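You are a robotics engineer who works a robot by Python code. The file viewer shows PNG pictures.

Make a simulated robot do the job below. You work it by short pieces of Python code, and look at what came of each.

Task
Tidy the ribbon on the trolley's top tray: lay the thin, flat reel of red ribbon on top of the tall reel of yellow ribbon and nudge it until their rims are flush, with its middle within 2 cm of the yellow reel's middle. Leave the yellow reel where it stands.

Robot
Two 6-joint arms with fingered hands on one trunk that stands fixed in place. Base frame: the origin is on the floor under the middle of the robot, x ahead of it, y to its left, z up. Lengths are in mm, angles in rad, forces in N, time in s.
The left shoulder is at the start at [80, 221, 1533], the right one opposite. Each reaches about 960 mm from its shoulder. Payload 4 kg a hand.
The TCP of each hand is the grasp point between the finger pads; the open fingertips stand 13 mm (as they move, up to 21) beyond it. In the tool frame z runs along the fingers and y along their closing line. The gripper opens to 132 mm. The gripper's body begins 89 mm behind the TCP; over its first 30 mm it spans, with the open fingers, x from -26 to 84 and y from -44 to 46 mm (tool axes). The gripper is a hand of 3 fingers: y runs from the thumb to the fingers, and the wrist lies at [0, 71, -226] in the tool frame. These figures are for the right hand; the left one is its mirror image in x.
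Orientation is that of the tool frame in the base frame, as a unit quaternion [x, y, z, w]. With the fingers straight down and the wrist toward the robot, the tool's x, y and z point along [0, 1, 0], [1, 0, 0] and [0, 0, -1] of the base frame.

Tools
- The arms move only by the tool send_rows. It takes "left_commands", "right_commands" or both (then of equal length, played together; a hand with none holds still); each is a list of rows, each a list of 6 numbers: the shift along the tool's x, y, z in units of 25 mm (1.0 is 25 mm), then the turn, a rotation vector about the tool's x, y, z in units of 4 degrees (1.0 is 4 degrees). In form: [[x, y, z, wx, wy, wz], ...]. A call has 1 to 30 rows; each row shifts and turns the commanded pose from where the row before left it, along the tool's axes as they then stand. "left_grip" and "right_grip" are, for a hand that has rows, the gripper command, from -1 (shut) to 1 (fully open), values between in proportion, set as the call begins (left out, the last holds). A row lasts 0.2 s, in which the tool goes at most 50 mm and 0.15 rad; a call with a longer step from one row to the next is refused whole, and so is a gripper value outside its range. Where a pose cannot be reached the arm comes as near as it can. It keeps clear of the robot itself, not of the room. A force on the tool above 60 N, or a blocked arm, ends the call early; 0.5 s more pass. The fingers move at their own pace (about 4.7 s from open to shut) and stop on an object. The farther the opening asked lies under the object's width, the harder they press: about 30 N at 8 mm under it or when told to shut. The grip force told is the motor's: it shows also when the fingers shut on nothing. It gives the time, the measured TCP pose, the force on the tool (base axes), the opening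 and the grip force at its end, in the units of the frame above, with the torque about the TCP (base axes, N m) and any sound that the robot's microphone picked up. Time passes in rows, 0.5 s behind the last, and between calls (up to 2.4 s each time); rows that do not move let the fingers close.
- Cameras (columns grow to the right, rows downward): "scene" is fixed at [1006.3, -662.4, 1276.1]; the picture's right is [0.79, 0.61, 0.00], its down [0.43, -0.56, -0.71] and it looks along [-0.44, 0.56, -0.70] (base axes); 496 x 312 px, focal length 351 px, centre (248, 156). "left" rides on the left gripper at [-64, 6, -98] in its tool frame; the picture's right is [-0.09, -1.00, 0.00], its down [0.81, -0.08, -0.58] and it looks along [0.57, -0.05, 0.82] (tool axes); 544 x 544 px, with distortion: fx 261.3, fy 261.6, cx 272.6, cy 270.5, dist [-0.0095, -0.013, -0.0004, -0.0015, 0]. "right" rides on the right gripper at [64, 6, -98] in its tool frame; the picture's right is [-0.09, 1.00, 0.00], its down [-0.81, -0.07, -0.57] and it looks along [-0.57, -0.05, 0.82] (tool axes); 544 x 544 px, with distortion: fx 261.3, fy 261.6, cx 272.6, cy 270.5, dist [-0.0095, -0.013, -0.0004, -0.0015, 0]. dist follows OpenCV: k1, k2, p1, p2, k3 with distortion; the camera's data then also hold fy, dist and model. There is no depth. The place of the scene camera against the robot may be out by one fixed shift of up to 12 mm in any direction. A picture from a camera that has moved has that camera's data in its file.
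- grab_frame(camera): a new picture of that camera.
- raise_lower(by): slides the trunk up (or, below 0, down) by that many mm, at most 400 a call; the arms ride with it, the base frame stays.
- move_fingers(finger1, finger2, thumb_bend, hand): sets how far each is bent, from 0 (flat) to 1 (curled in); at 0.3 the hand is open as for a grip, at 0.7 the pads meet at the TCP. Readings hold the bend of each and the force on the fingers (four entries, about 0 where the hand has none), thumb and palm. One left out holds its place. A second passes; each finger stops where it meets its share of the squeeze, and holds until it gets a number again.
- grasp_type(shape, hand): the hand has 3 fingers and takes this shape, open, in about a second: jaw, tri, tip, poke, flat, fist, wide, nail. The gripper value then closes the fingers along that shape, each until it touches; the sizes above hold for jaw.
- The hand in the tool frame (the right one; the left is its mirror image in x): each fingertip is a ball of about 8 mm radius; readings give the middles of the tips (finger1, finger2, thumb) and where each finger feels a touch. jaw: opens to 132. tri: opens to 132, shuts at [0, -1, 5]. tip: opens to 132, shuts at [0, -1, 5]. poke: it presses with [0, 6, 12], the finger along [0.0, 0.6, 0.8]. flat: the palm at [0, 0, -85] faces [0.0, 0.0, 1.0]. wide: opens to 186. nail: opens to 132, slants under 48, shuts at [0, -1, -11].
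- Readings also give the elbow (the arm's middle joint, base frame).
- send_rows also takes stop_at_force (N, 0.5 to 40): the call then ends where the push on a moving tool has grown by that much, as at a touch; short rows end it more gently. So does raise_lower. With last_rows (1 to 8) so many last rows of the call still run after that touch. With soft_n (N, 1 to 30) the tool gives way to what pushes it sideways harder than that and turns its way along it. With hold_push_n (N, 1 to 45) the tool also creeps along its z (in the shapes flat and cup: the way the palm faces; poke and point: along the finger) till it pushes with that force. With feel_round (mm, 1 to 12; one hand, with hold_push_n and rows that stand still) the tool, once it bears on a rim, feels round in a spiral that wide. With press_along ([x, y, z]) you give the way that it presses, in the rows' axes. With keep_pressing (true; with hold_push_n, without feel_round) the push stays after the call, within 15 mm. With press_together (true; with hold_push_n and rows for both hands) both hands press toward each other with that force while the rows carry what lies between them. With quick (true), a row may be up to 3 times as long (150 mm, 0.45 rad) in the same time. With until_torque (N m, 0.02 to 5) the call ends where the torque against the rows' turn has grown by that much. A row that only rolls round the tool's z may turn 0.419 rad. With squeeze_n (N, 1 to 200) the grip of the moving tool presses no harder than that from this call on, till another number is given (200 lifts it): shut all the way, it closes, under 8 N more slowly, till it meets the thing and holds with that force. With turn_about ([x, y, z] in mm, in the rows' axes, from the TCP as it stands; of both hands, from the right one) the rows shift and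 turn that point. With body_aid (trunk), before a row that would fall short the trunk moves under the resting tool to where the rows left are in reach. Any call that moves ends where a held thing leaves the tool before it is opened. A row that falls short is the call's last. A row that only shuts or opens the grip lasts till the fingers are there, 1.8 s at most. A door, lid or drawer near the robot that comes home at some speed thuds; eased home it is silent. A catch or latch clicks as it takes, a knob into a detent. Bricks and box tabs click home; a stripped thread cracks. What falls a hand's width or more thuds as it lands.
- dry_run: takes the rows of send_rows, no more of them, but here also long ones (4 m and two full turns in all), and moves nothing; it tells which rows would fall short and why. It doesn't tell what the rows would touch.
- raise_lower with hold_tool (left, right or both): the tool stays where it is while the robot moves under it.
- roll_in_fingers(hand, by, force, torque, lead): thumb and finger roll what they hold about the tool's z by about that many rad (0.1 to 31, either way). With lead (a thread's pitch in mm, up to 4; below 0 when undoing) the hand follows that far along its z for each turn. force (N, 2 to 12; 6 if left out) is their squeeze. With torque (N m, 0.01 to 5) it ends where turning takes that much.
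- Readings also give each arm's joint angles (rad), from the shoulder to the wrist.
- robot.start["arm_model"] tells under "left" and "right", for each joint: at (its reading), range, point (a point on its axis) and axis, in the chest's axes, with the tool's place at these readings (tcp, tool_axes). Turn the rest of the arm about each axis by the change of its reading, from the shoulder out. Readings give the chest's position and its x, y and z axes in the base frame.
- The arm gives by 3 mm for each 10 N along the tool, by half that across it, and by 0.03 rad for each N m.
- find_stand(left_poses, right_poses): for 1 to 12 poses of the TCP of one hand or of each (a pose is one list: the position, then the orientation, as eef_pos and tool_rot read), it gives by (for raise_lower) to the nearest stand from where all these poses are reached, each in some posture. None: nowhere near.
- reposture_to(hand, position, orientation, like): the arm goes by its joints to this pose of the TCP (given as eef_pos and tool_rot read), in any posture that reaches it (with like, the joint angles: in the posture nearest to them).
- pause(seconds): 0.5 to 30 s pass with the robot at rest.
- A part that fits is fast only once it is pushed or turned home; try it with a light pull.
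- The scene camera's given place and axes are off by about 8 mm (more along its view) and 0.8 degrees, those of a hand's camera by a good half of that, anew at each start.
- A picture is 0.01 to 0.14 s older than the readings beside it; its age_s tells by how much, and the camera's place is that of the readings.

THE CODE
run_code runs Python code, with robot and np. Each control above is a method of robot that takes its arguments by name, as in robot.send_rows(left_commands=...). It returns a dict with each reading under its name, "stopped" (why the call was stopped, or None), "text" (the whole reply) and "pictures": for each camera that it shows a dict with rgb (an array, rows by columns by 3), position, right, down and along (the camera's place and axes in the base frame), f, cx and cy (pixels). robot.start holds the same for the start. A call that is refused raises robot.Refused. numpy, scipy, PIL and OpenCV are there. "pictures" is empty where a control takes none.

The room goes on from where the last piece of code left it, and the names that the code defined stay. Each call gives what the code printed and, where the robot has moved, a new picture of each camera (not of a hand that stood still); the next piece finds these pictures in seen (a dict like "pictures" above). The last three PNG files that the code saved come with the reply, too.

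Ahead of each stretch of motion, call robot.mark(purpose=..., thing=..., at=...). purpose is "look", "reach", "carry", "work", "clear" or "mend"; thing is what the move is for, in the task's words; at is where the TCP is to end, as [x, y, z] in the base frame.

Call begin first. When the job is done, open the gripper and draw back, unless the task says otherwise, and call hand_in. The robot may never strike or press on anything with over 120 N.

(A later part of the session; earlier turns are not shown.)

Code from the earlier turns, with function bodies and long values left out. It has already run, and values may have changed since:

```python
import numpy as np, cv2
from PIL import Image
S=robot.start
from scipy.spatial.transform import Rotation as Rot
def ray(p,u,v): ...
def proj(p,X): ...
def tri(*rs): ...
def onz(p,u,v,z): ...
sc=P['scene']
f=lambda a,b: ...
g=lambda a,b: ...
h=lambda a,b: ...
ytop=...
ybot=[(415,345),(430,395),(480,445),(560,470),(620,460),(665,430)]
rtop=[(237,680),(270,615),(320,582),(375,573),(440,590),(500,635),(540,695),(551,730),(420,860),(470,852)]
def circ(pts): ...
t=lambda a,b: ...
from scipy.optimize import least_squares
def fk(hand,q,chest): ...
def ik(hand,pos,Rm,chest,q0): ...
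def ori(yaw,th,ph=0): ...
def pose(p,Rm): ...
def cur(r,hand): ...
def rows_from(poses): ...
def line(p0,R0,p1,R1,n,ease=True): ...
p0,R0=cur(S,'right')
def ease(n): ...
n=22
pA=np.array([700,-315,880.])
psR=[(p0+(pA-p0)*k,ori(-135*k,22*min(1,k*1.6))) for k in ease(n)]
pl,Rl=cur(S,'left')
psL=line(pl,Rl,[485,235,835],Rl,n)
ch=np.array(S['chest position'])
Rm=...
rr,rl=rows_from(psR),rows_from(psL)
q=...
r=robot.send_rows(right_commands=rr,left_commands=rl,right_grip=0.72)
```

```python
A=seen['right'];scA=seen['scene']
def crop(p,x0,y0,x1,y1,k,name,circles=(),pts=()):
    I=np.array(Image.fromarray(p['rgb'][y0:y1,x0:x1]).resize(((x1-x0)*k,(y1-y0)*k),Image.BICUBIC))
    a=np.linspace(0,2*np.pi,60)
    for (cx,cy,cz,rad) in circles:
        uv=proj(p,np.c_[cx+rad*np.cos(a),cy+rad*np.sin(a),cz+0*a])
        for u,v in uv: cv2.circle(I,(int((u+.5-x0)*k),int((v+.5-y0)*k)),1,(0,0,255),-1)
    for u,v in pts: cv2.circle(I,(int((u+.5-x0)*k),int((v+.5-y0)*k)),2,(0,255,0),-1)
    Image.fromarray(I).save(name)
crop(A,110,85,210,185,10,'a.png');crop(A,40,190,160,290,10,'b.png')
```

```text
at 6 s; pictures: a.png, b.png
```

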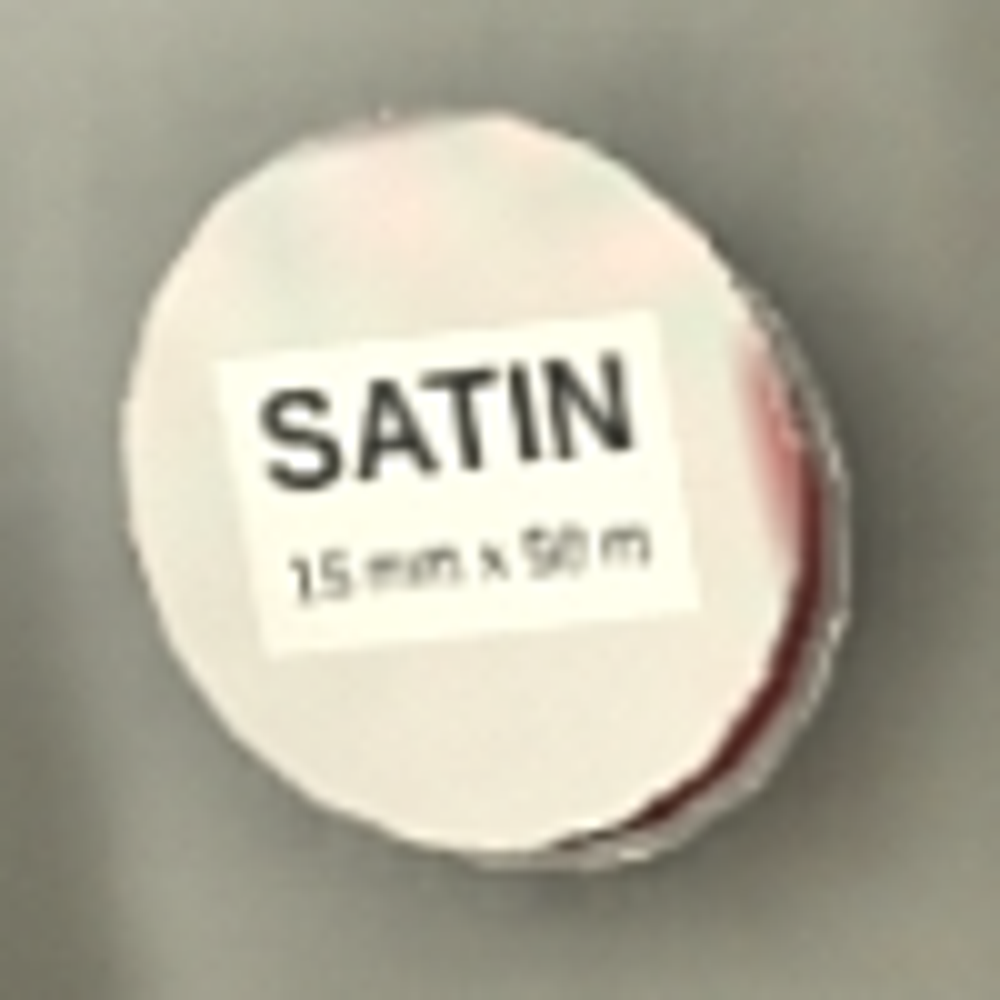

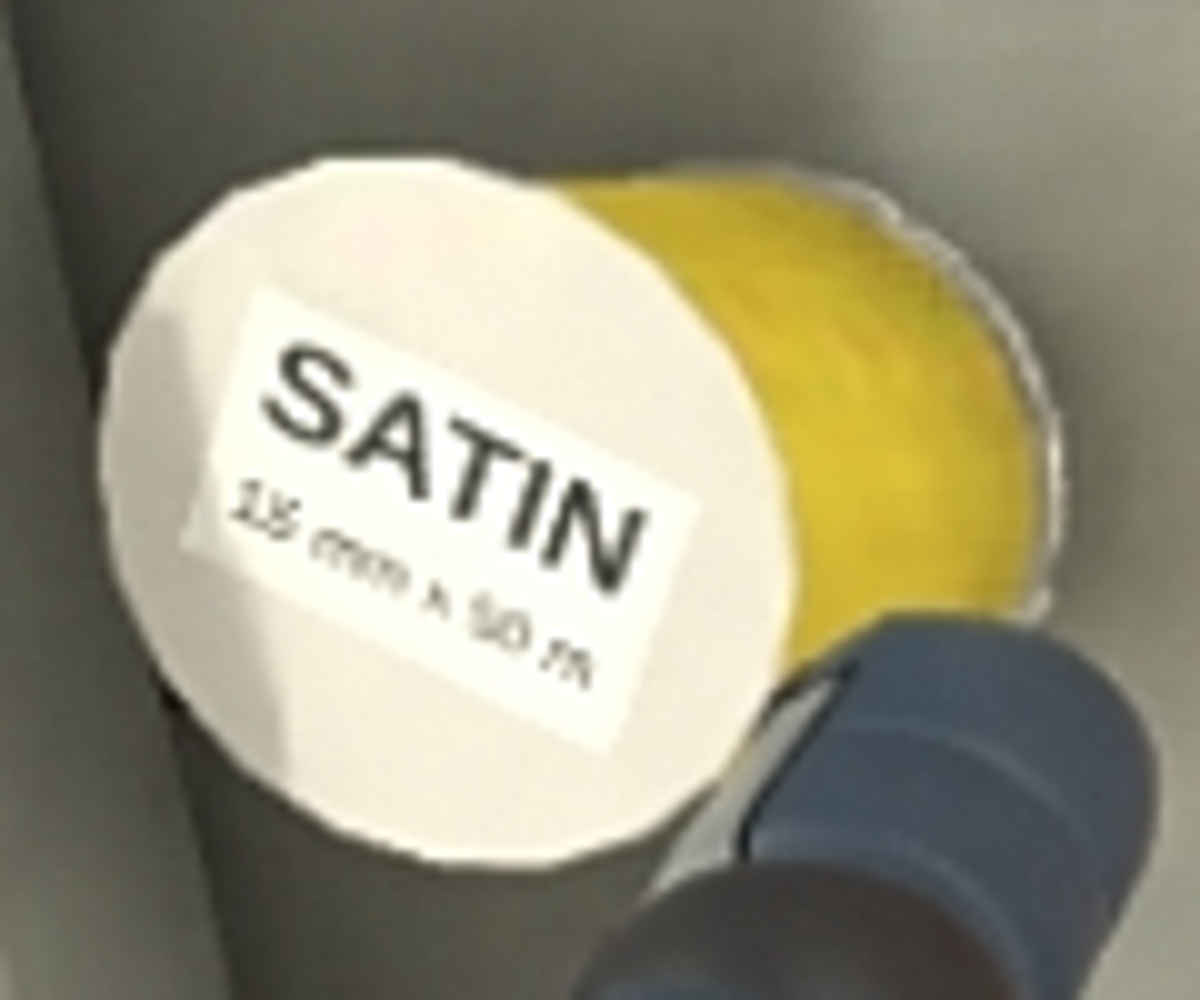

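```python
def un(pts,x0,y0,k): return [(a/k+x0-.5,b/k+y0-.5) for a,b in pts]
A_rt=un([(125,430),(150,300),(220,200),(300,145),(500,112),(600,155),(700,235),(770,350),(803,470),(795,580),(760,690),(690,780),(600,832),(480,850),(330,812),(220,720),(150,590)],110,85,10)
A_rb=un([(820,400),(850,500),(848,620),(810,720),(760,805),(660,858),(560,872)],110,85,10)
A_yt=un([(100,450),(112,350),(160,255),(235,190),(320,160),(430,158),(540,187),(650,255),(735,360),(785,470),(798,590),(775,690),(700,800),(560,866),(440,865),(320,822),(200,730),(125,600)],40,190,10)
A_yb=un([(780,163),(870,187),(960,260),(1030,360),(1065,470),(1052,600)],40,190,10)
S_yt=[h(*p) for p in ytop];S_yb=[h(*p) for p in ybot];S_rt=[h(*p) for p in rtop]
def fit(obs,x0):
    def res(x):
        return np.concatenate([[np.linalg.norm(onz(p,u,v,x[2])[:2]-x[:2])-x[3] for u,v in pts] for p,pts in obs])
    s=least_squares(res,x0);return s.x,np.std(s.fun)
print('rt',fit([(A,A_rt),(sc,S_rt)],[897,-300,628,44]))
print('yt',fit([(A,A_yt),(sc,S_yt)],[871,-146,680,44]))
print('yb',fit([(A,A_yb),(sc,S_yb)],[871,-146,610,44]))
for z in [600,610,620,630,640,680,690]:
    print(z,*[ (nm,np.r_[c[0],c[1]].round(1)) for nm,pp in [('rt',A_rt),('rb',A_rb),('yt',A_yt),('yb',A_yb)] for c in [circ([onz(A,u,v,z) for u,v in pp])]])
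pr,Rr=cur(r,'right');tips=np.array(r['right_fingertips'])@Rr.T+pr
print(proj(A,tips),proj(scA,tips))
crop(scA,170,80,290,160,10,'a.png',pts=proj(scA,tips))
crop(A,0,180,544,420,3,'b.png',pts=proj(A,tips))
```

```text
rt (array([ 897.639, -301.022,  629.552,   44.947]), np.float64(0.5150056883508229))
yt (array([ 872.35 , -145.112,  680.404,   44.933]), np.float64(0.8848050102831829))
yb (array([ 871.582, -146.426,  611.206,   43.256]), np.float64(0.9848844514003398))
600 ('rt', array([ 912.8, -298.2,   48.8])) ('rb', array([ 899.6, -300. ,   44.5])) ('yt', array([913.7, -96.4,  56.7])) ('yb', array([ 878.3, -136.7,   47.7]))
610 ('rt', array([ 907.7, -299.1,   47.5])) ('rb', array([ 894.9, -300.9,   43.4])) ('yt', array([ 908.6, -102.4,   55.3])) ('yb', array([ 874.1, -141.7,   46.5]))
620 ('rt', array([ 902.6, -300. ,   46.3])) ('rb', array([ 890.1, -301.7,   42.3])) ('yt', array([ 903.4, -108.3,   53.8])) ('yb', array([ 869.8, -146.6,   45.3]))
630 ('rt', array([ 897.5, -300.9,   45.1])) ('rb', array([ 885.3, -302.6,   41.1])) ('yt', array([ 898.3, -114.3,   52.4])) ('yb', array([ 865.6, -151.6,   44.1]))
640 ('rt', array([ 892.4, -301.8,   43.9])) ('rb', array([ 880.6, -303.4,   40. ])) ('yt', array([ 893.2, -120.3,   51. ])) ('yb', array([ 861.4, -156.6,   42.9]))
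680 ('rt', array([ 872. , -305.4,   38.9])) ('rb', array([ 861.5, -306.8,   35.5])) ('yt', array([ 872.7, -144.2,   45.3])) ('yb', array([ 844.5, -176.4,   38.1]))
690 ('rt', array([ 866.9, -306.3,   37.7])) ('rb', array([ 856.7, -307.7,   34.4])) ('yt', array([ 867.6, -150.2,   43.8])) ('yb', array([ 840.2, -181.4,   36.9]))
[[421.176 218.438]
 [411.919 264.479]
 [137.236 266.116]] [[193.013 137.369]
 [192.774 132.825]
 [267.41  128.417]]
at 6 s; pictures: a.png, b.png
```

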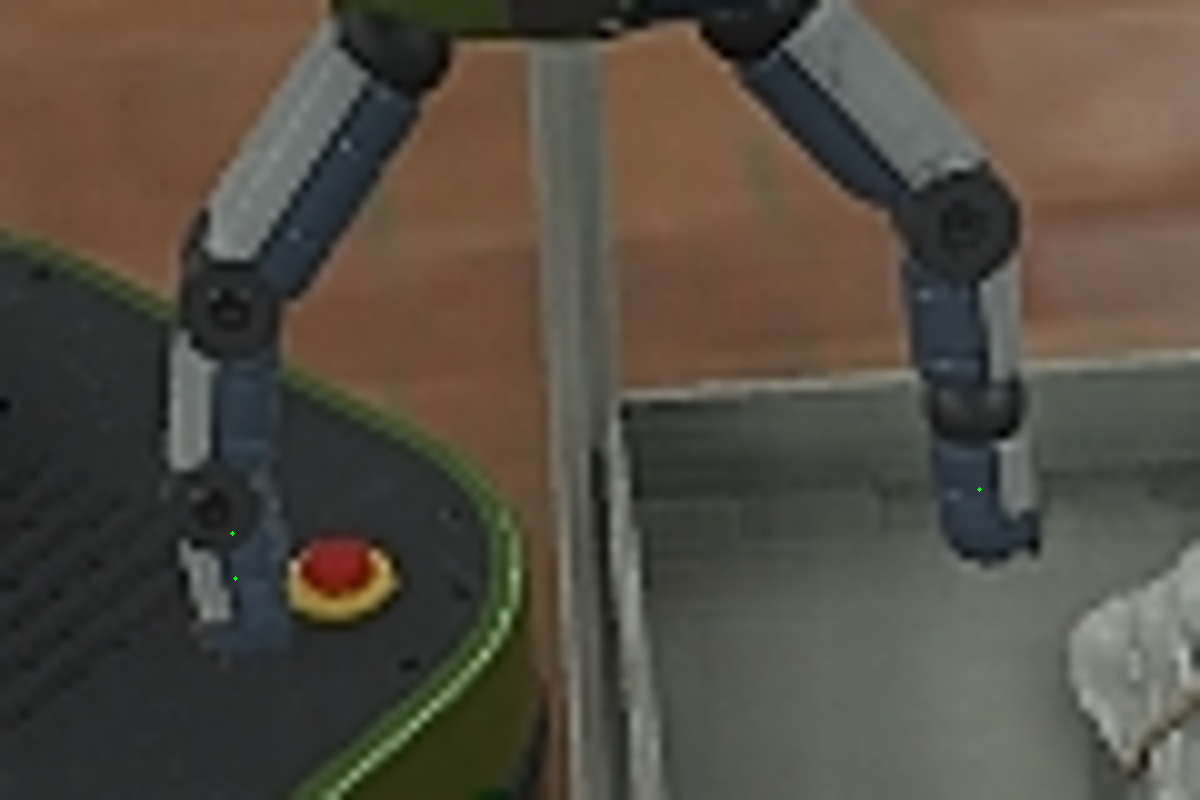

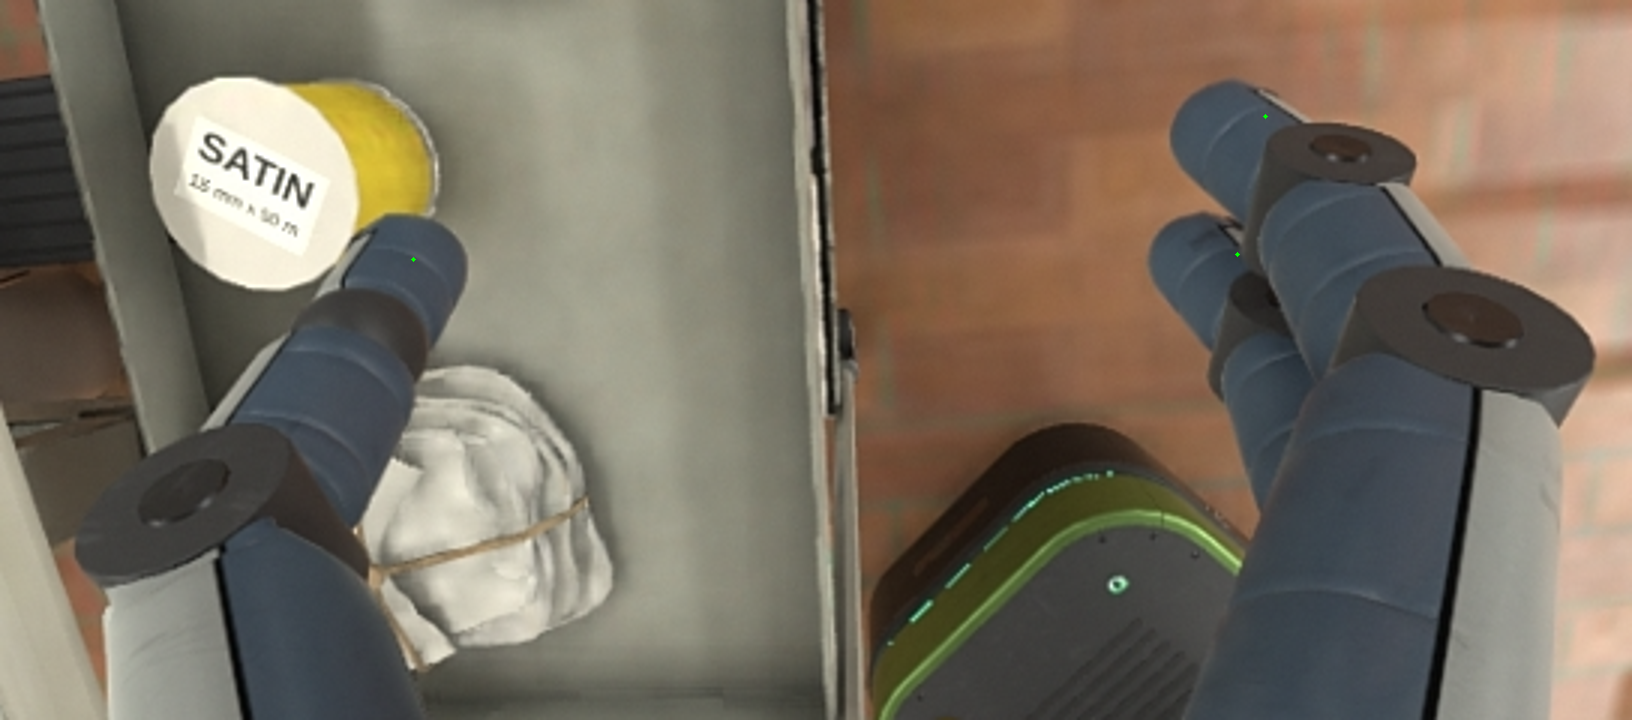

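```python
robot.mark(purpose="reach",thing="reel of red ribbon",at=pA.tolist())
r=robot.raise_lower(by=-400,hold_tool='right')
print(r['text'])
```

```text
time_s: 12.2
left_eef_pos: [483.8, 237.1, 437.7]
left_tool_rot: [0.707, 0.707, 0.0, -0.002]
left_contact_force: [0.9, 0.3, 0.1]
left_torque: [0.05, -0.01, 0.01]
left_gripper_width: 131.8
left_grasp_force: 0.0
left_shape: jaw
left_bend: [0.3, 0.3, 0.3]
left_finger forces: [0.1, 0.0, 0.1, 0.0, 0.0, 0.1]
left_fingertips: [[-12.7, 74.4, 5.8], [12.0, 74.5, 5.0], [0.1, -74.8, 4.1]]
left_joint angles: [0.031, 0.312, 0.0, 1.004, -0.023, -2.014, -0.035]
left_elbow: [230.6, 225.9, 786.2]
right_eef_pos: [698.0, -314.3, 882.5]
right_tool_rot: [0.907, -0.375, 0.175, 0.074]
right_contact_force: [0.1, -0.1, -0.8]
right_torque: [-0.03, -0.02, 0.02]
right_gripper_width: 113.2
right_grasp_force: 0.1
right_shape: jaw
right_bend: [0.36, 0.36, 0.36]
right_finger forces: [0.1, 0.0, 0.1, 0.1, 0.1, 0.0]
right_fingertips: [[12.1, 64.3, 4.9], [-11.7, 65.3, 4.8], [0.3, -65.0, 3.7]]
right_joint angles: [0.164, 0.66, 0.0, 1.772, 0.367, -1.714, 2.241]
right_elbow: [337.7, -263.1, 860.2]
trunk travel left (down, up): [-385.0, 455.0]
chest position: [3.1, 0.5, 1132.7]
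chest axes: [[1.0, 0.0, -0.0031], [0.0, 1.0, 0.0002], [0.0031, -0.0002, 1.0]]
at 12 s; pictures: scene, left
```

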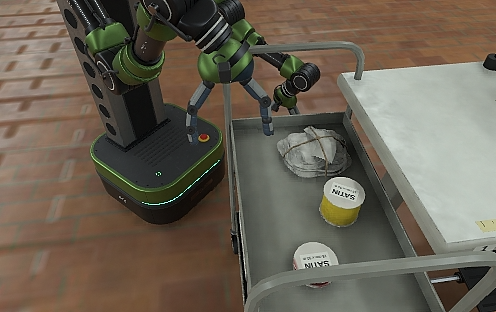

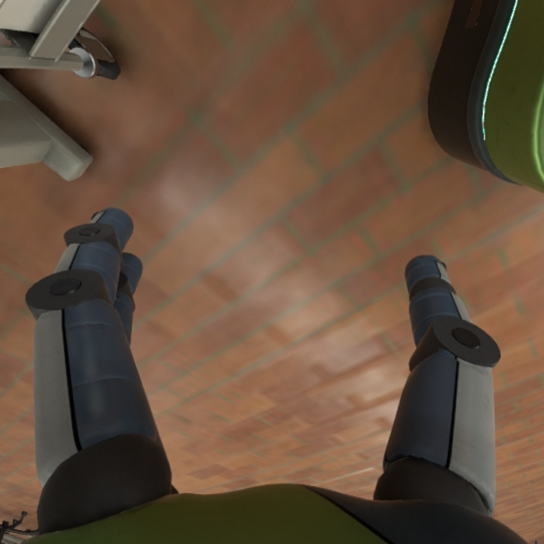

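```python
cmdp,cmdR=psR[-1]
def go(p,Rm,n,dry=False,**kw):
    global cmdp,cmdR,r
    rows=rows_from(line(cmdp,cmdR,np.array(p,float),Rm,n))
    d=robot.dry_run(right_commands=rows)['text']
    if dry or 'every row' not in d:
        print('DRY',d);return
    r=robot.send_rows(right_commands=rows,**kw)
    cmdp,cmdR=np.array(p,float),Rm
    show(r)
def show(r):
    print('stopped',r['stopped']);print('\n'.join(l for l in r['text'].split('\n') if not l.startswith('left')))
pB=[888,-304,905]
robot.mark(purpose="reach",thing="reel of red ribbon",at=pB)
go(pB,ori(-135,23),8)
```

```text
stopped None
time_s: 14.3
right_eef_pos: [885.5, -303.7, 905.9]
right_tool_rot: [0.905, -0.376, 0.183, 0.079]
right_contact_force: [-0.1, -0.7, 0.4]
right_torque: [-0.01, 0.03, 0.0]
right_gripper_width: 113.2
right_grasp_force: 0.1
right_shape: jaw
right_bend: [0.36, 0.36, 0.36]
right_finger forces: [0.1, 0.0, 0.0, 0.1, 0.0, 0.1]
right_fingertips: [[12.1, 64.3, 4.9], [-11.7, 65.3, 4.8], [0.3, -65.0, 3.7]]
right_joint angles: [0.099, 1.182, 0.0, 0.768, 0.328, -1.23, 2.117]
right_elbow: [439.9, -256.9, 1026.0]
right joints allow a turn about the tool's z of: [0.698, -0.349]
trunk travel left (down, up): [-385.0, 455.0]
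chest position: [3.6, 0.5, 1132.7]
chest axes: [[1.0, 0.0, -0.0036], [0.0, 1.0, 0.0002], [0.0036, -0.0002, 1.0]]
at 14 s; pictures: scene, right
```

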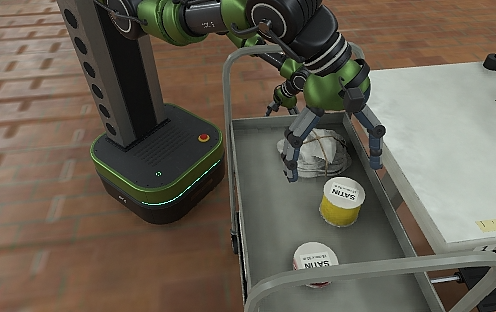

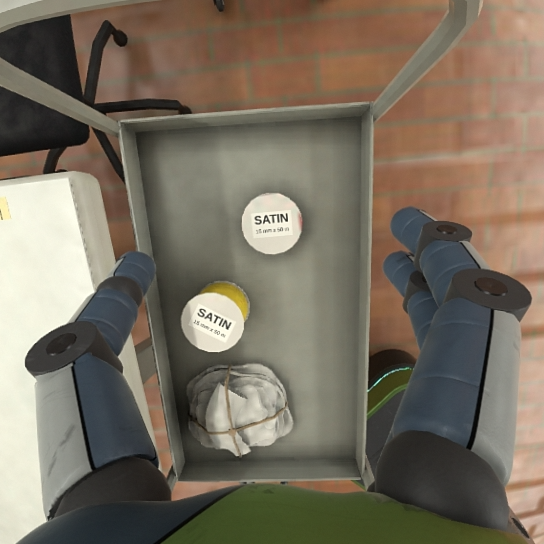

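```python
from scipy.ndimage import map_coordinates
B=seen['right'];scB=seen['scene'];rB=r
def edge(p,c,angs=None,span=6,thr=6):
    # radial search for the bright-to-dark step round a level circle (blue channel)
    I=p['rgb'][:,:,2].astype(float);out=[]
    for a in (np.radians(np.arange(0,360,6)) if angs is None else np.radians(angs)):
        rs=np.linspace(c[3]-span,c[3]+span,61)
        uv=proj(p,np.c_[c[0]+rs*np.cos(a),c[1]+rs*np.sin(a),c[2]+0*rs])
        v=map_coordinates(I,[uv[:,1],uv[:,0]],order=3,mode='nearest')
        gr=-np.gradient(v)/np.linalg.norm(uv[1]-uv[0]);i=gr.argmax()
        if gr[i]>thr and 0<i<60: out.append(tuple(uv[i]))
    return out
def rfit(obs,x0,fix=()):
    x0=np.array(x0,float);fr=[i for i in range(4) if i not in fix]
    rays=[ray(p,u,v) for p,pts in obs for u,v in pts];O=np.array([a for a,b in rays]);D=np.array([b for a,b in rays])
    def res(y):
        x=x0.copy();x[fr]=y;X=O+D*((x[2]-O[:,2])/D[:,2])[:,None]
        return np.linalg.norm(X[:,:2]-x[:2],axis=1)-x[3]
    s=least_squares(res,x0[fr],loss='soft_l1',f_scale=.5);x=x0.copy();x[fr]=s.x;return x,round(float(np.std(s.fun)),2)
c=onz(B,272,223,630);B_rt=edge(B,[c[0],c[1],630,45])
c=onz(B,212.5,322,680);B_yt=edge(B,[c[0],c[1],680,45])
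print('red AB',rfit([(A,A_rt),(B,B_rt)],[897,-300,628,44]),rfit([(B,B_rt)],[897,-300,629.5,44],fix=[2]))
print('yel AB',rfit([(A,A_yt),(B,B_yt)],[871,-146,680,44]),rfit([(B,B_yt)],[871,-146,680.4,44],fix=[2]))
print('table corner',tri(ray(B,68,178),ray(sc,*t(1338,728))))
for uv in [(100,190),(110,250),(152,430)]: print('table edge',onz(B,*uv,752),onz(B,*uv,752)[:2].sum())
crop(B,170,180,320,360,7,'a.png',pts=B_rt+B_yt)
```

```text
red AB (array([ 898.497, -301.336,  627.975,   44.875]), 0.41) (array([ 898.504, -301.522,  629.5  ,   44.617]), 0.28)
yel AB (array([ 874.338, -143.814,  677.178,   45.005]), 0.58) (array([ 874.576, -145.629,  680.4  ,   44.509]), 0.25)
table corner (array([1073.255, -217.71 ,  768.802]), [np.float64(0.09168297685548461), np.float64(0.09168297685573223)])
table edge [1052.483 -222.265  752.   ] 830.2183997793662
table edge [1011.319 -177.05   752.   ] 834.2683017608521
table edge [849.927 -18.729 752.   ] 831.1978949120364
at 14 s; pictures: a.png
```

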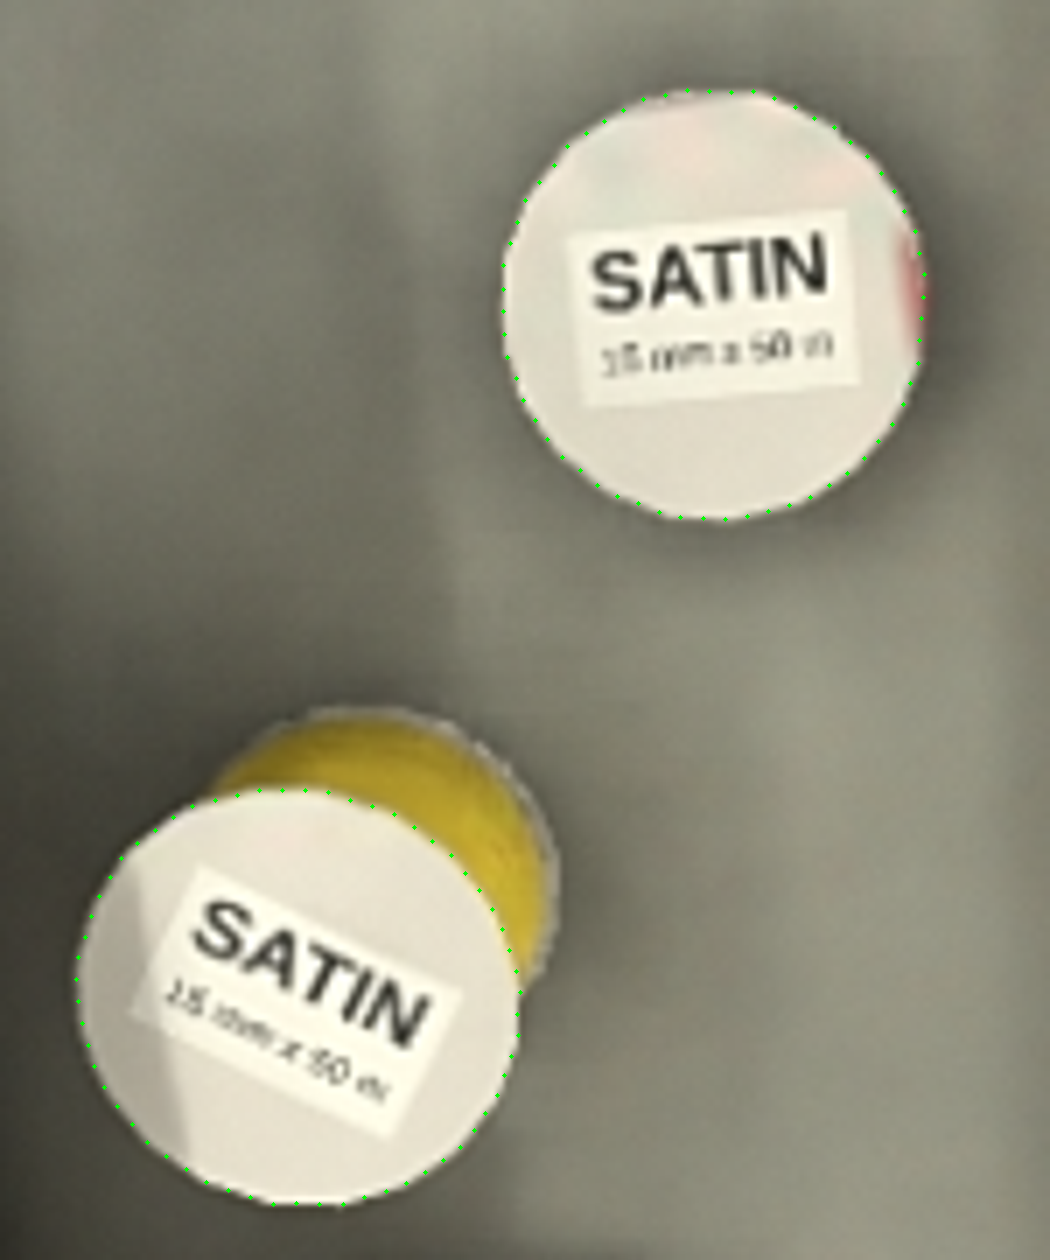

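```python
robot.mark(purpose="reach",thing="reel of red ribbon",at=[888,-304,680])
r=robot.raise_lower(by=-225)
cmdp=cmdp+[0,0,-225]
print(r['text'])
```

```text
time_s: 17.8
left_eef_pos: [484.0, 236.7, 212.0]
left_tool_rot: [0.707, 0.707, 0.0, -0.002]
left_contact_force: [0.1, -0.3, -0.4]
left_torque: [0.01, 0.01, 0.02]
left_gripper_width: 131.8
left_grasp_force: 0.0
left_shape: jaw
left_bend: [0.3, 0.3, 0.3]
left_finger forces: [0.0, 0.0, 0.0, 0.0, 0.1, 0.0]
left_fingertips: [[-12.7, 74.4, 5.8], [12.0, 74.5, 5.0], [0.1, -74.8, 4.1]]
left_joint angles: [0.033, 0.312, 0.0, 1.007, -0.024, -2.014, -0.035]
left_elbow: [230.8, 221.7, 559.5]
right_eef_pos: [885.6, -303.9, 681.1]
right_tool_rot: [0.905, -0.376, 0.184, 0.079]
right_contact_force: [0.2, -0.7, -0.5]
right_torque: [-0.03, -0.02, 0.02]
right_gripper_width: 113.2
right_grasp_force: 0.0
right_shape: jaw
right_bend: [0.36, 0.36, 0.36]
right_finger forces: [0.0, 0.1, 0.0, 0.0, 0.0, 0.0]
right_fingertips: [[12.1, 64.3, 4.9], [-11.7, 65.3, 4.8], [0.3, -65.0, 3.7]]
right_joint angles: [0.099, 1.183, 0.0, 0.766, 0.328, -1.229, 2.115]
right_elbow: [442.9, -254.9, 801.5]
trunk travel left (down, up): [-160.0, 680.0]
chest position: [3.7, -0.8, 906.1]
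chest axes: [[1.0, 0.0, -0.0036], [0.0, 1.0, 0.0002], [0.0036, -0.0002, 1.0]]
at 18 s; pictures: scene, right, left
```

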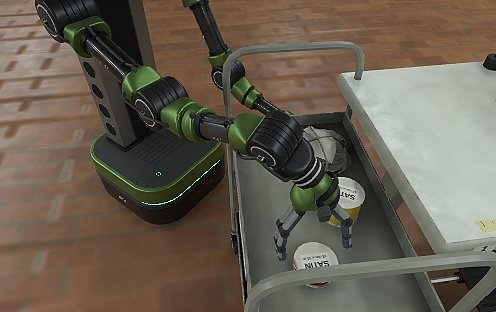

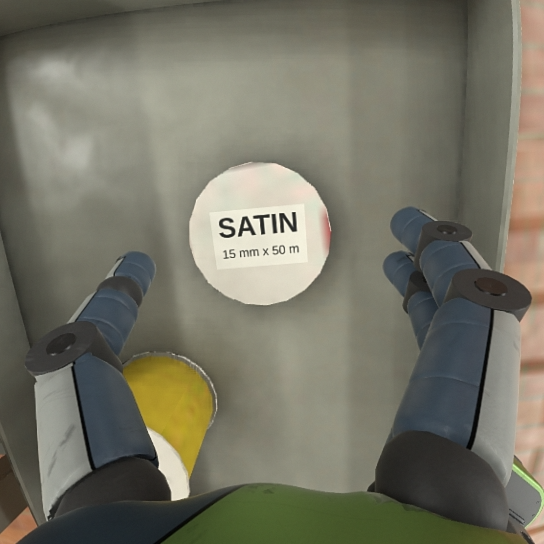

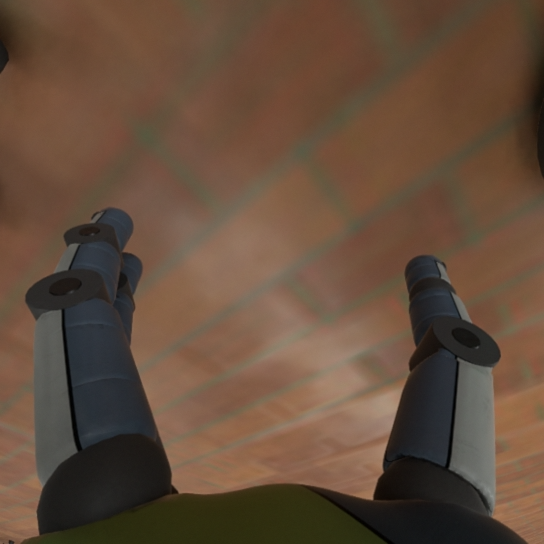

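```python
C=seen['right'];scC=seen['scene'];rC=r
c=onz(C,260,233,628);C_rt=edge(C,[c[0],c[1],628,45],span=4)
for nm,o in [('ABC',[(A,A_rt),(B,B_rt),(C,C_rt)]),('BC',[(B,B_rt),(C,C_rt)]),('AC',[(A,A_rt),(C,C_rt)])]:
    print(nm,rfit(o,[897,-300,628,44]))
crop(C,100,140,350,510,4,'a.png',pts=C_rt,circles=[(874.3,-143.8,606,45),(874.3,-143.8,677,45)])
pr,Rr=cur(r,'right');tips=np.array(r['right_fingertips'])@Rr.T+pr
crop(scC,260,170,380,300,8,'b.png',pts=proj(scC,tips),circles=[(898.5,-301.3,628,45),(898.5,-301.3,606,45)])
crop(C,110,335,230,445,9,'c.png')
```

```text
ABC (array([ 898.272, -301.315,  629.21 ,   44.843]), 0.39)
BC (array([ 898.306, -301.546,  631.215,   44.411]), 0.3)
AC (array([ 898.176, -301.083,  628.493,   45.158]), 0.29)
at 18 s; pictures: a.png, b.png, c.png
```

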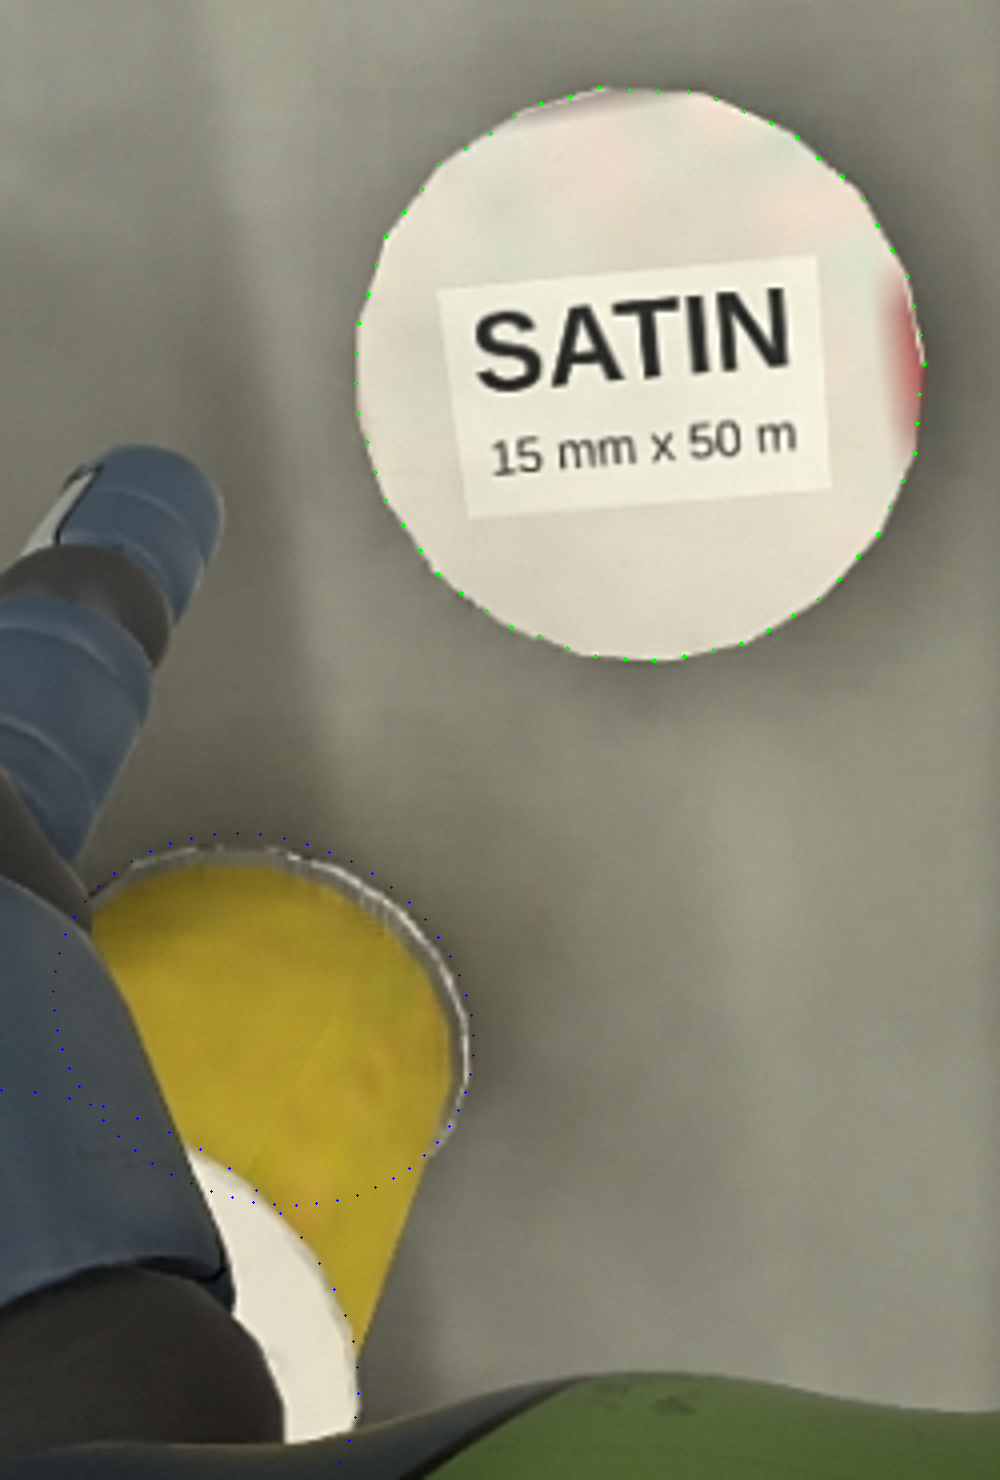

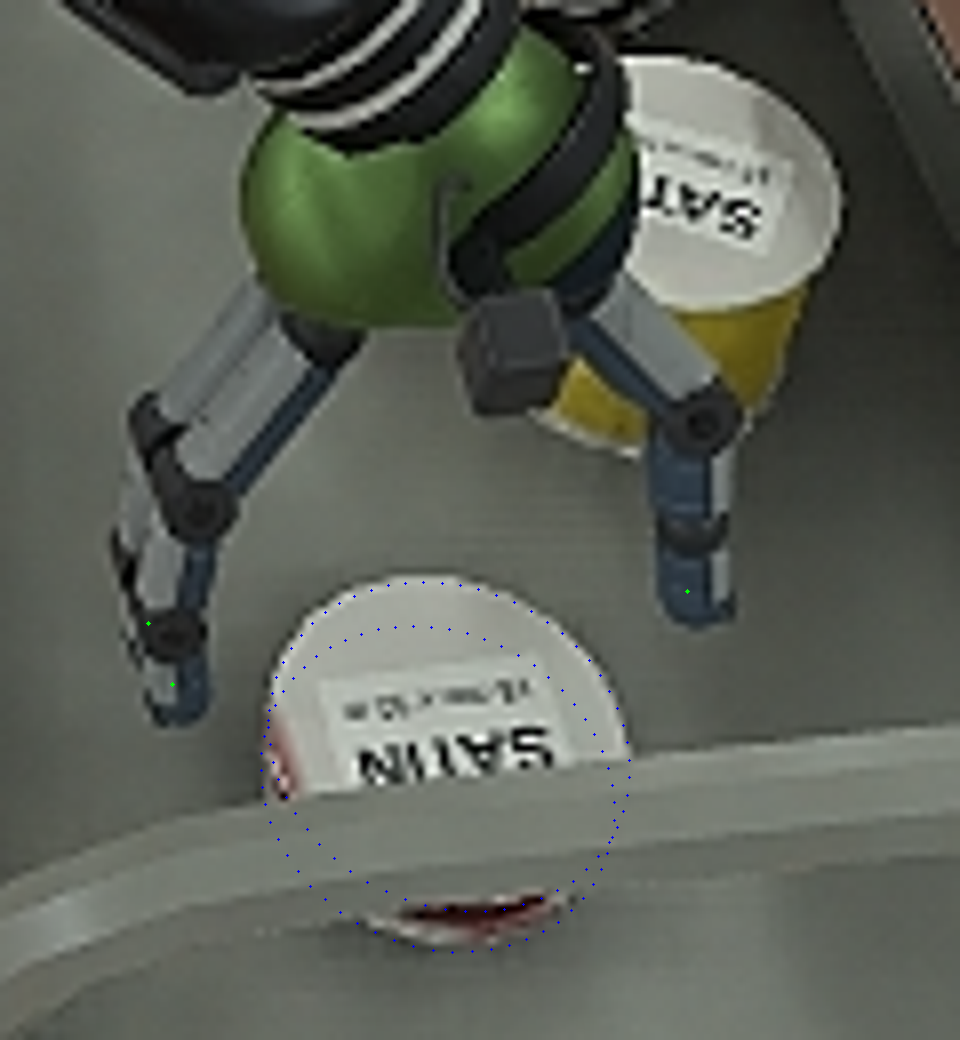

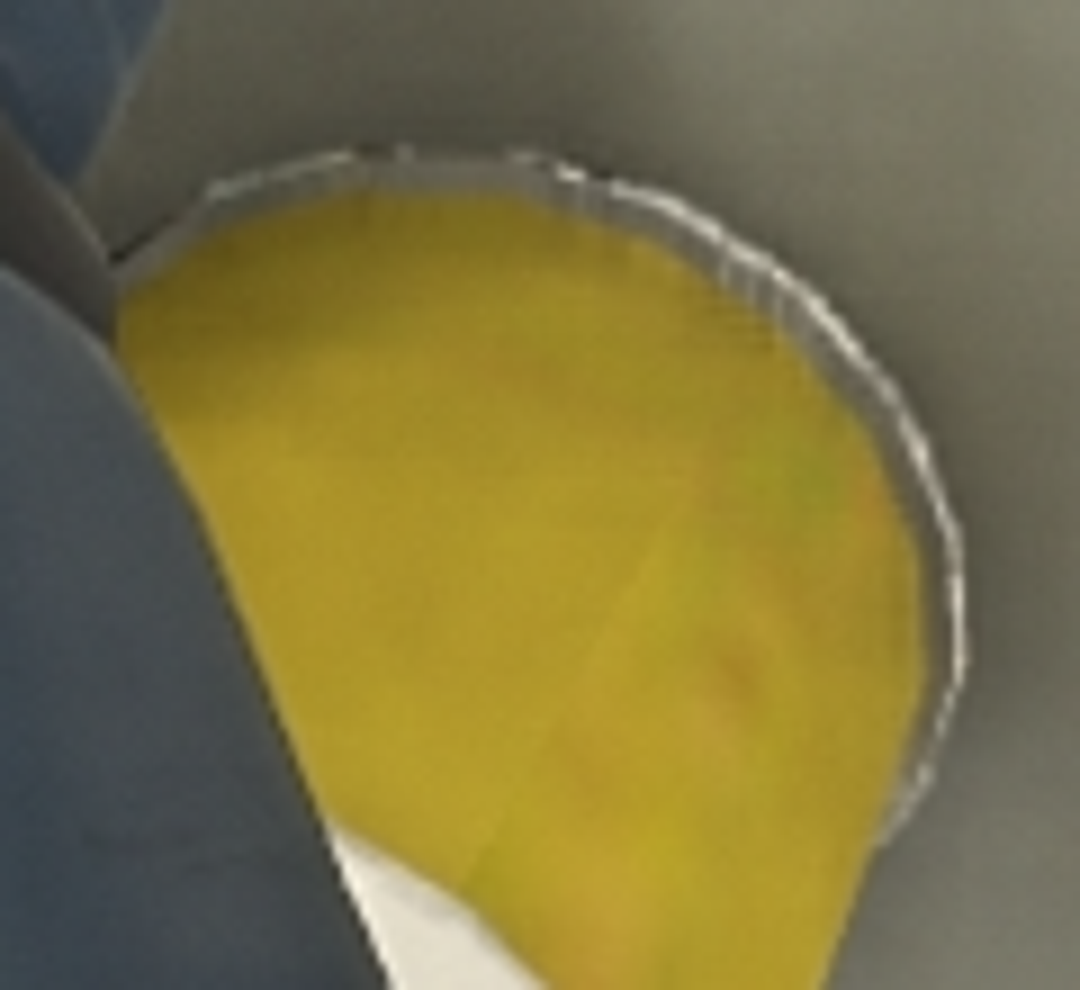

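```python
Rg=ori(-136,20.5,0.6)
ps=line(cmdp,cmdR,np.array([899,-301,632.]),Rg,11)
for k in range(9): ps.append((ps[-1][0]+[0,0,-1.1],Rg))
ps.append((ps[-1][0]+[0,0,0.8],Rg))
rows=rows_from(ps)
d=robot.dry_run(right_commands=rows)['text'];print(d)
print(ik('right',ps[-2][0]-[2.4,0,-1],Rg,np.array(r['chest position']),r['right_joint angles']))
if 'every row' in d:
    robot.mark(purpose="reach",thing="reel of red ribbon",at=[897,-301,627])
    r=robot.send_rows(right_commands=rows,stop_at_force=2.5,last_rows=1)
    show(r)
```

```text
every row is in reach
right fingertips at the last pose, as now bent (base frame): [[859.0, -355.0, 623.0], [843.0, -338.0, 615.0], [945.0, -255.0, 621.0]]
(array([ 0.104,  1.269,  0.   ,  0.413,  0.397, -1.002,  2.043]), np.float64(9.954541614060396e-12))
stopped None
time_s: 22.5
right_eef_pos: [898.2, -300.1, 634.8]
right_tool_rot: [0.907, -0.383, 0.167, 0.063]
right_contact_force: [1.4, -0.7, -0.4]
right_torque: [0.01, 0.03, 0.01]
right_gripper_width: 113.1
right_grasp_force: 0.0
right_shape: jaw
right_bend: [0.36, 0.36, 0.36]
right_finger forces: [0.0, 0.1, 0.1, 0.0, 0.0, 0.1]
right_fingertips: [[12.1, 64.3, 4.9], [-11.7, 65.3, 4.8], [0.3, -65.0, 3.7]]
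right_joint angles: [0.105, 1.243, 0.0, 0.513, 0.387, -1.065, 2.066]
right_elbow: [443.3, -260.1, 822.3]
right joints allow a turn about the tool's z of: [0.698, 0.0]
a touch in row 14; it went on from row 21
trunk travel left (down, up): [-160.0, 680.0]
chest position: [3.8, -0.9, 906.1]
chest axes: [[1.0, 0.0, -0.0036], [0.0, 1.0, 0.0002], [0.0036, -0.0002, 1.0]]
at 22 s; pictures: scene, right
```

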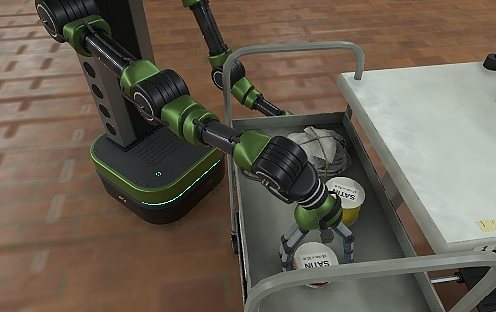

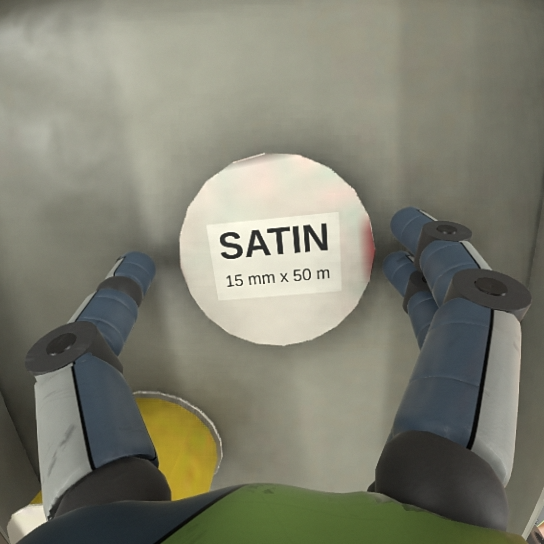

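```python
D=seen['right'];scD=seen['scene'];rD=r
c=onz(D,277,249,629.5);D_rt=edge(D,[c[0],c[1],629.5,45],span=4)
for nm,o in [('ABCD',[(A,A_rt),(B,B_rt),(C,C_rt),(D,D_rt)]),('CD',[(D,D_rt),(C,C_rt)]),('BD',[(B,B_rt),(D,D_rt)])]:
    print(nm,rfit(o,[897,-300,628,44]))
print(rfit([(D,D_rt)],[897,-300,628,44.7],fix=[3]))
pr,Rr=cur(r,'right');tips=np.array(r['right_fingertips'])@Rr.T+pr;print(tips)
print('fk',fk('right',r['right_joint angles'],np.array(r['chest position']))[0],fk('right',rC['right_joint angles'],np.array(rC['chest position']))[0],rC['right_eef_pos'])
crop(D,90,140,470,360,4,'a.png',pts=list(proj(D,tips))+D_rt)
crop(scD,265,205,370,300,10,'b.png',pts=proj(scD,tips))
```

```text
ABCD (array([ 897.927, -301.466,  630.572,   44.588]), 0.61)
CD (array([ 897.694, -302.128,  636.026,   42.912]), 0.42)
BD (array([ 897.857, -301.748,  632.678,   44.104]), 0.63)
(array([ 896.748, -301.202,  630.722,   44.7  ]), 0.2)
[[ 861.355 -354.376  633.58 ]
 [ 845.115 -339.036  625.312]
 [ 945.808 -255.759  632.326]]
fk [ 895.316 -300.604  639.724] [ 882.714 -302.53   685.717] [885.6, -303.9, 681.1]
at 22 s; pictures: a.png, b.png
```

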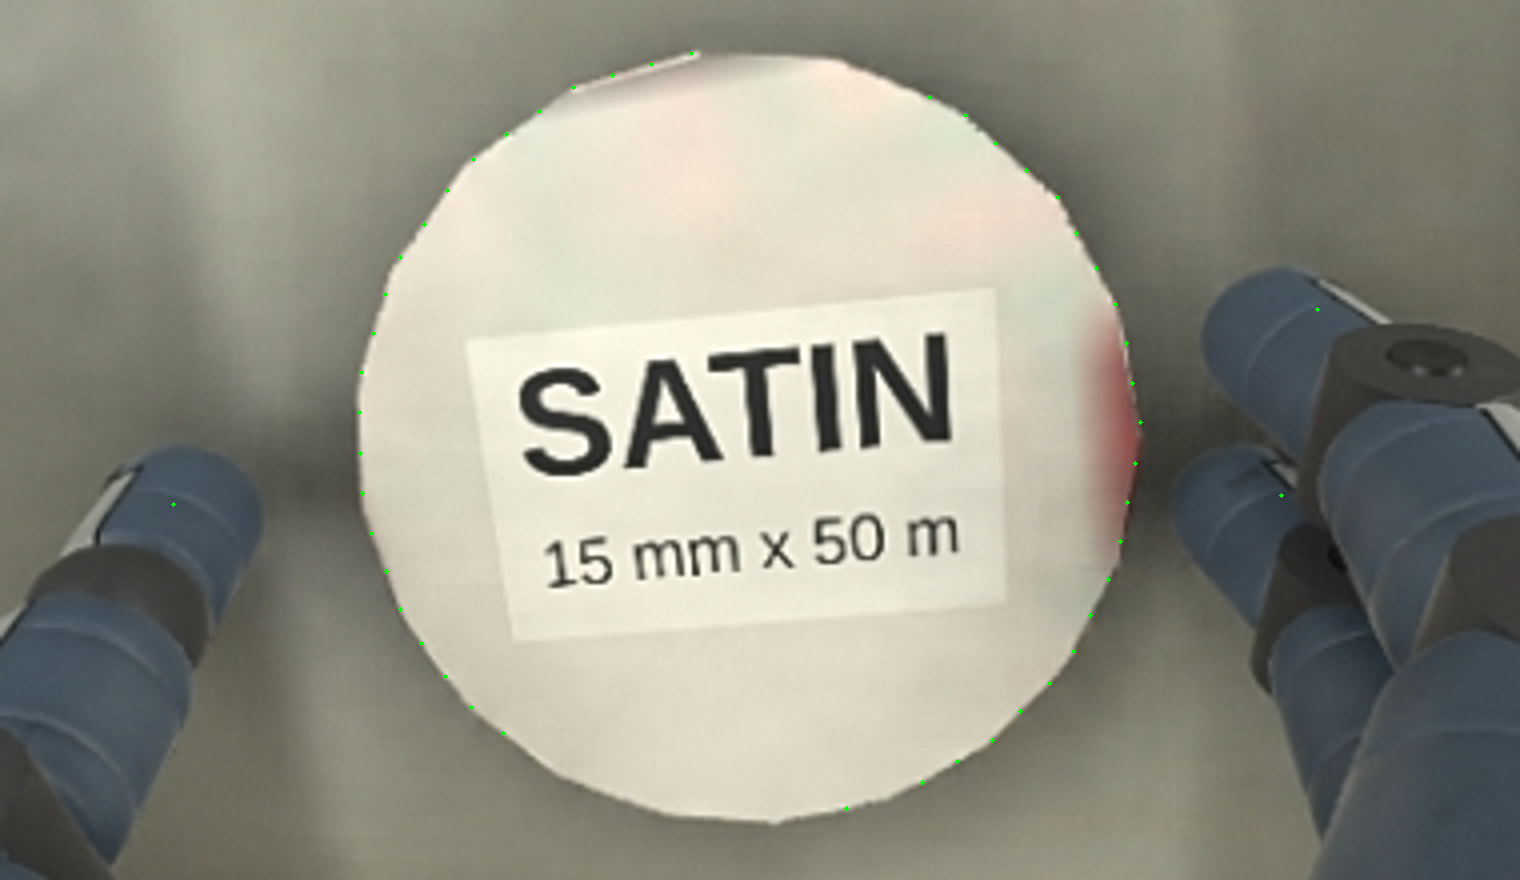

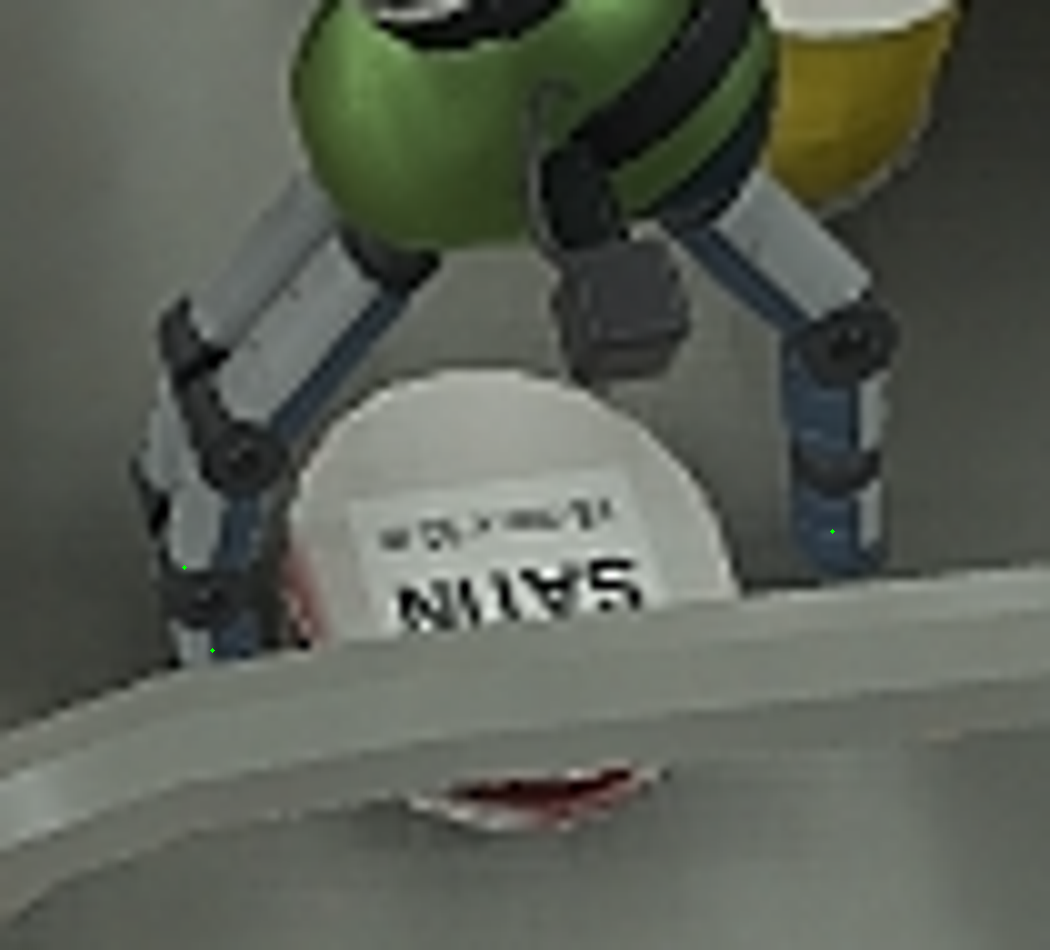

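```python
S_rt2=un([(292,520),(310,460),(350,412),(410,378),(480,367),(560,383),(630,420),(690,480),(725,545),(740,590),(520,782),(600,770)],265,205,10)
for dh,ds in [((0,0),(0,0)),((-4,3),(1.3,.7)),((-4,0),(1.3,1.3)),((-4,3),(1.3,1.5))]:
    print(dh,ds,rfit([(D,[(u-dh[0],v-dh[1]) for u,v in D_rt]),(scD,[(u-ds[0],v-ds[1]) for u,v in S_rt2]*3)],[897,-300,630,44]))
S_rb=un([(405,798),(440,815),(490,828),(550,828),(610,805),(660,775)],265,205,10)
x,_=rfit([(scD,S_rt2)],[897,-300,634,44],fix=[2]);print(x,rfit([(scD,S_rb)],[x[0],x[1],610,x[3]],fix=[0,1,3]))
x,_=rfit([(A,A_rt)],[897,-300,630,44],fix=[2]);print(x,rfit([(A,A_rb)],[x[0],x[1],610,x[3]],fix=[0,1,3]))
print(robot.dry_run(right_commands=[[0,0,0,0,0,0]])['text'])
```

```text
(0, 0) (0, 0) (array([ 896.961, -301.166,  630.047,   44.89 ]), 0.59)
(-4, 3) (1.3, 0.7) (array([ 895.832, -302.947,  632.205,   44.417]), 0.85)
(-4, 0) (1.3, 1.3) (array([ 895.056, -301.916,  632.342,   44.514]), 0.82)
(-4, 3) (1.3, 1.5) (array([ 895.451, -302.499,  633.897,   44.327]), 1.3)
[ 898.276 -303.14   634.      44.485] (array([ 898.276, -303.14 ,  612.648,   44.485]), 0.56)
[ 897.474 -300.897  630.      45.088] (array([ 897.474, -300.897,  608.899,   45.088]), 0.6)
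every row is in reach
right fingertips at the last pose, as now bent (base frame): [[859.0, -355.0, 634.0], [843.0, -339.0, 625.0], [945.0, -255.0, 632.0]]
at 22 s; pictures: scene
```

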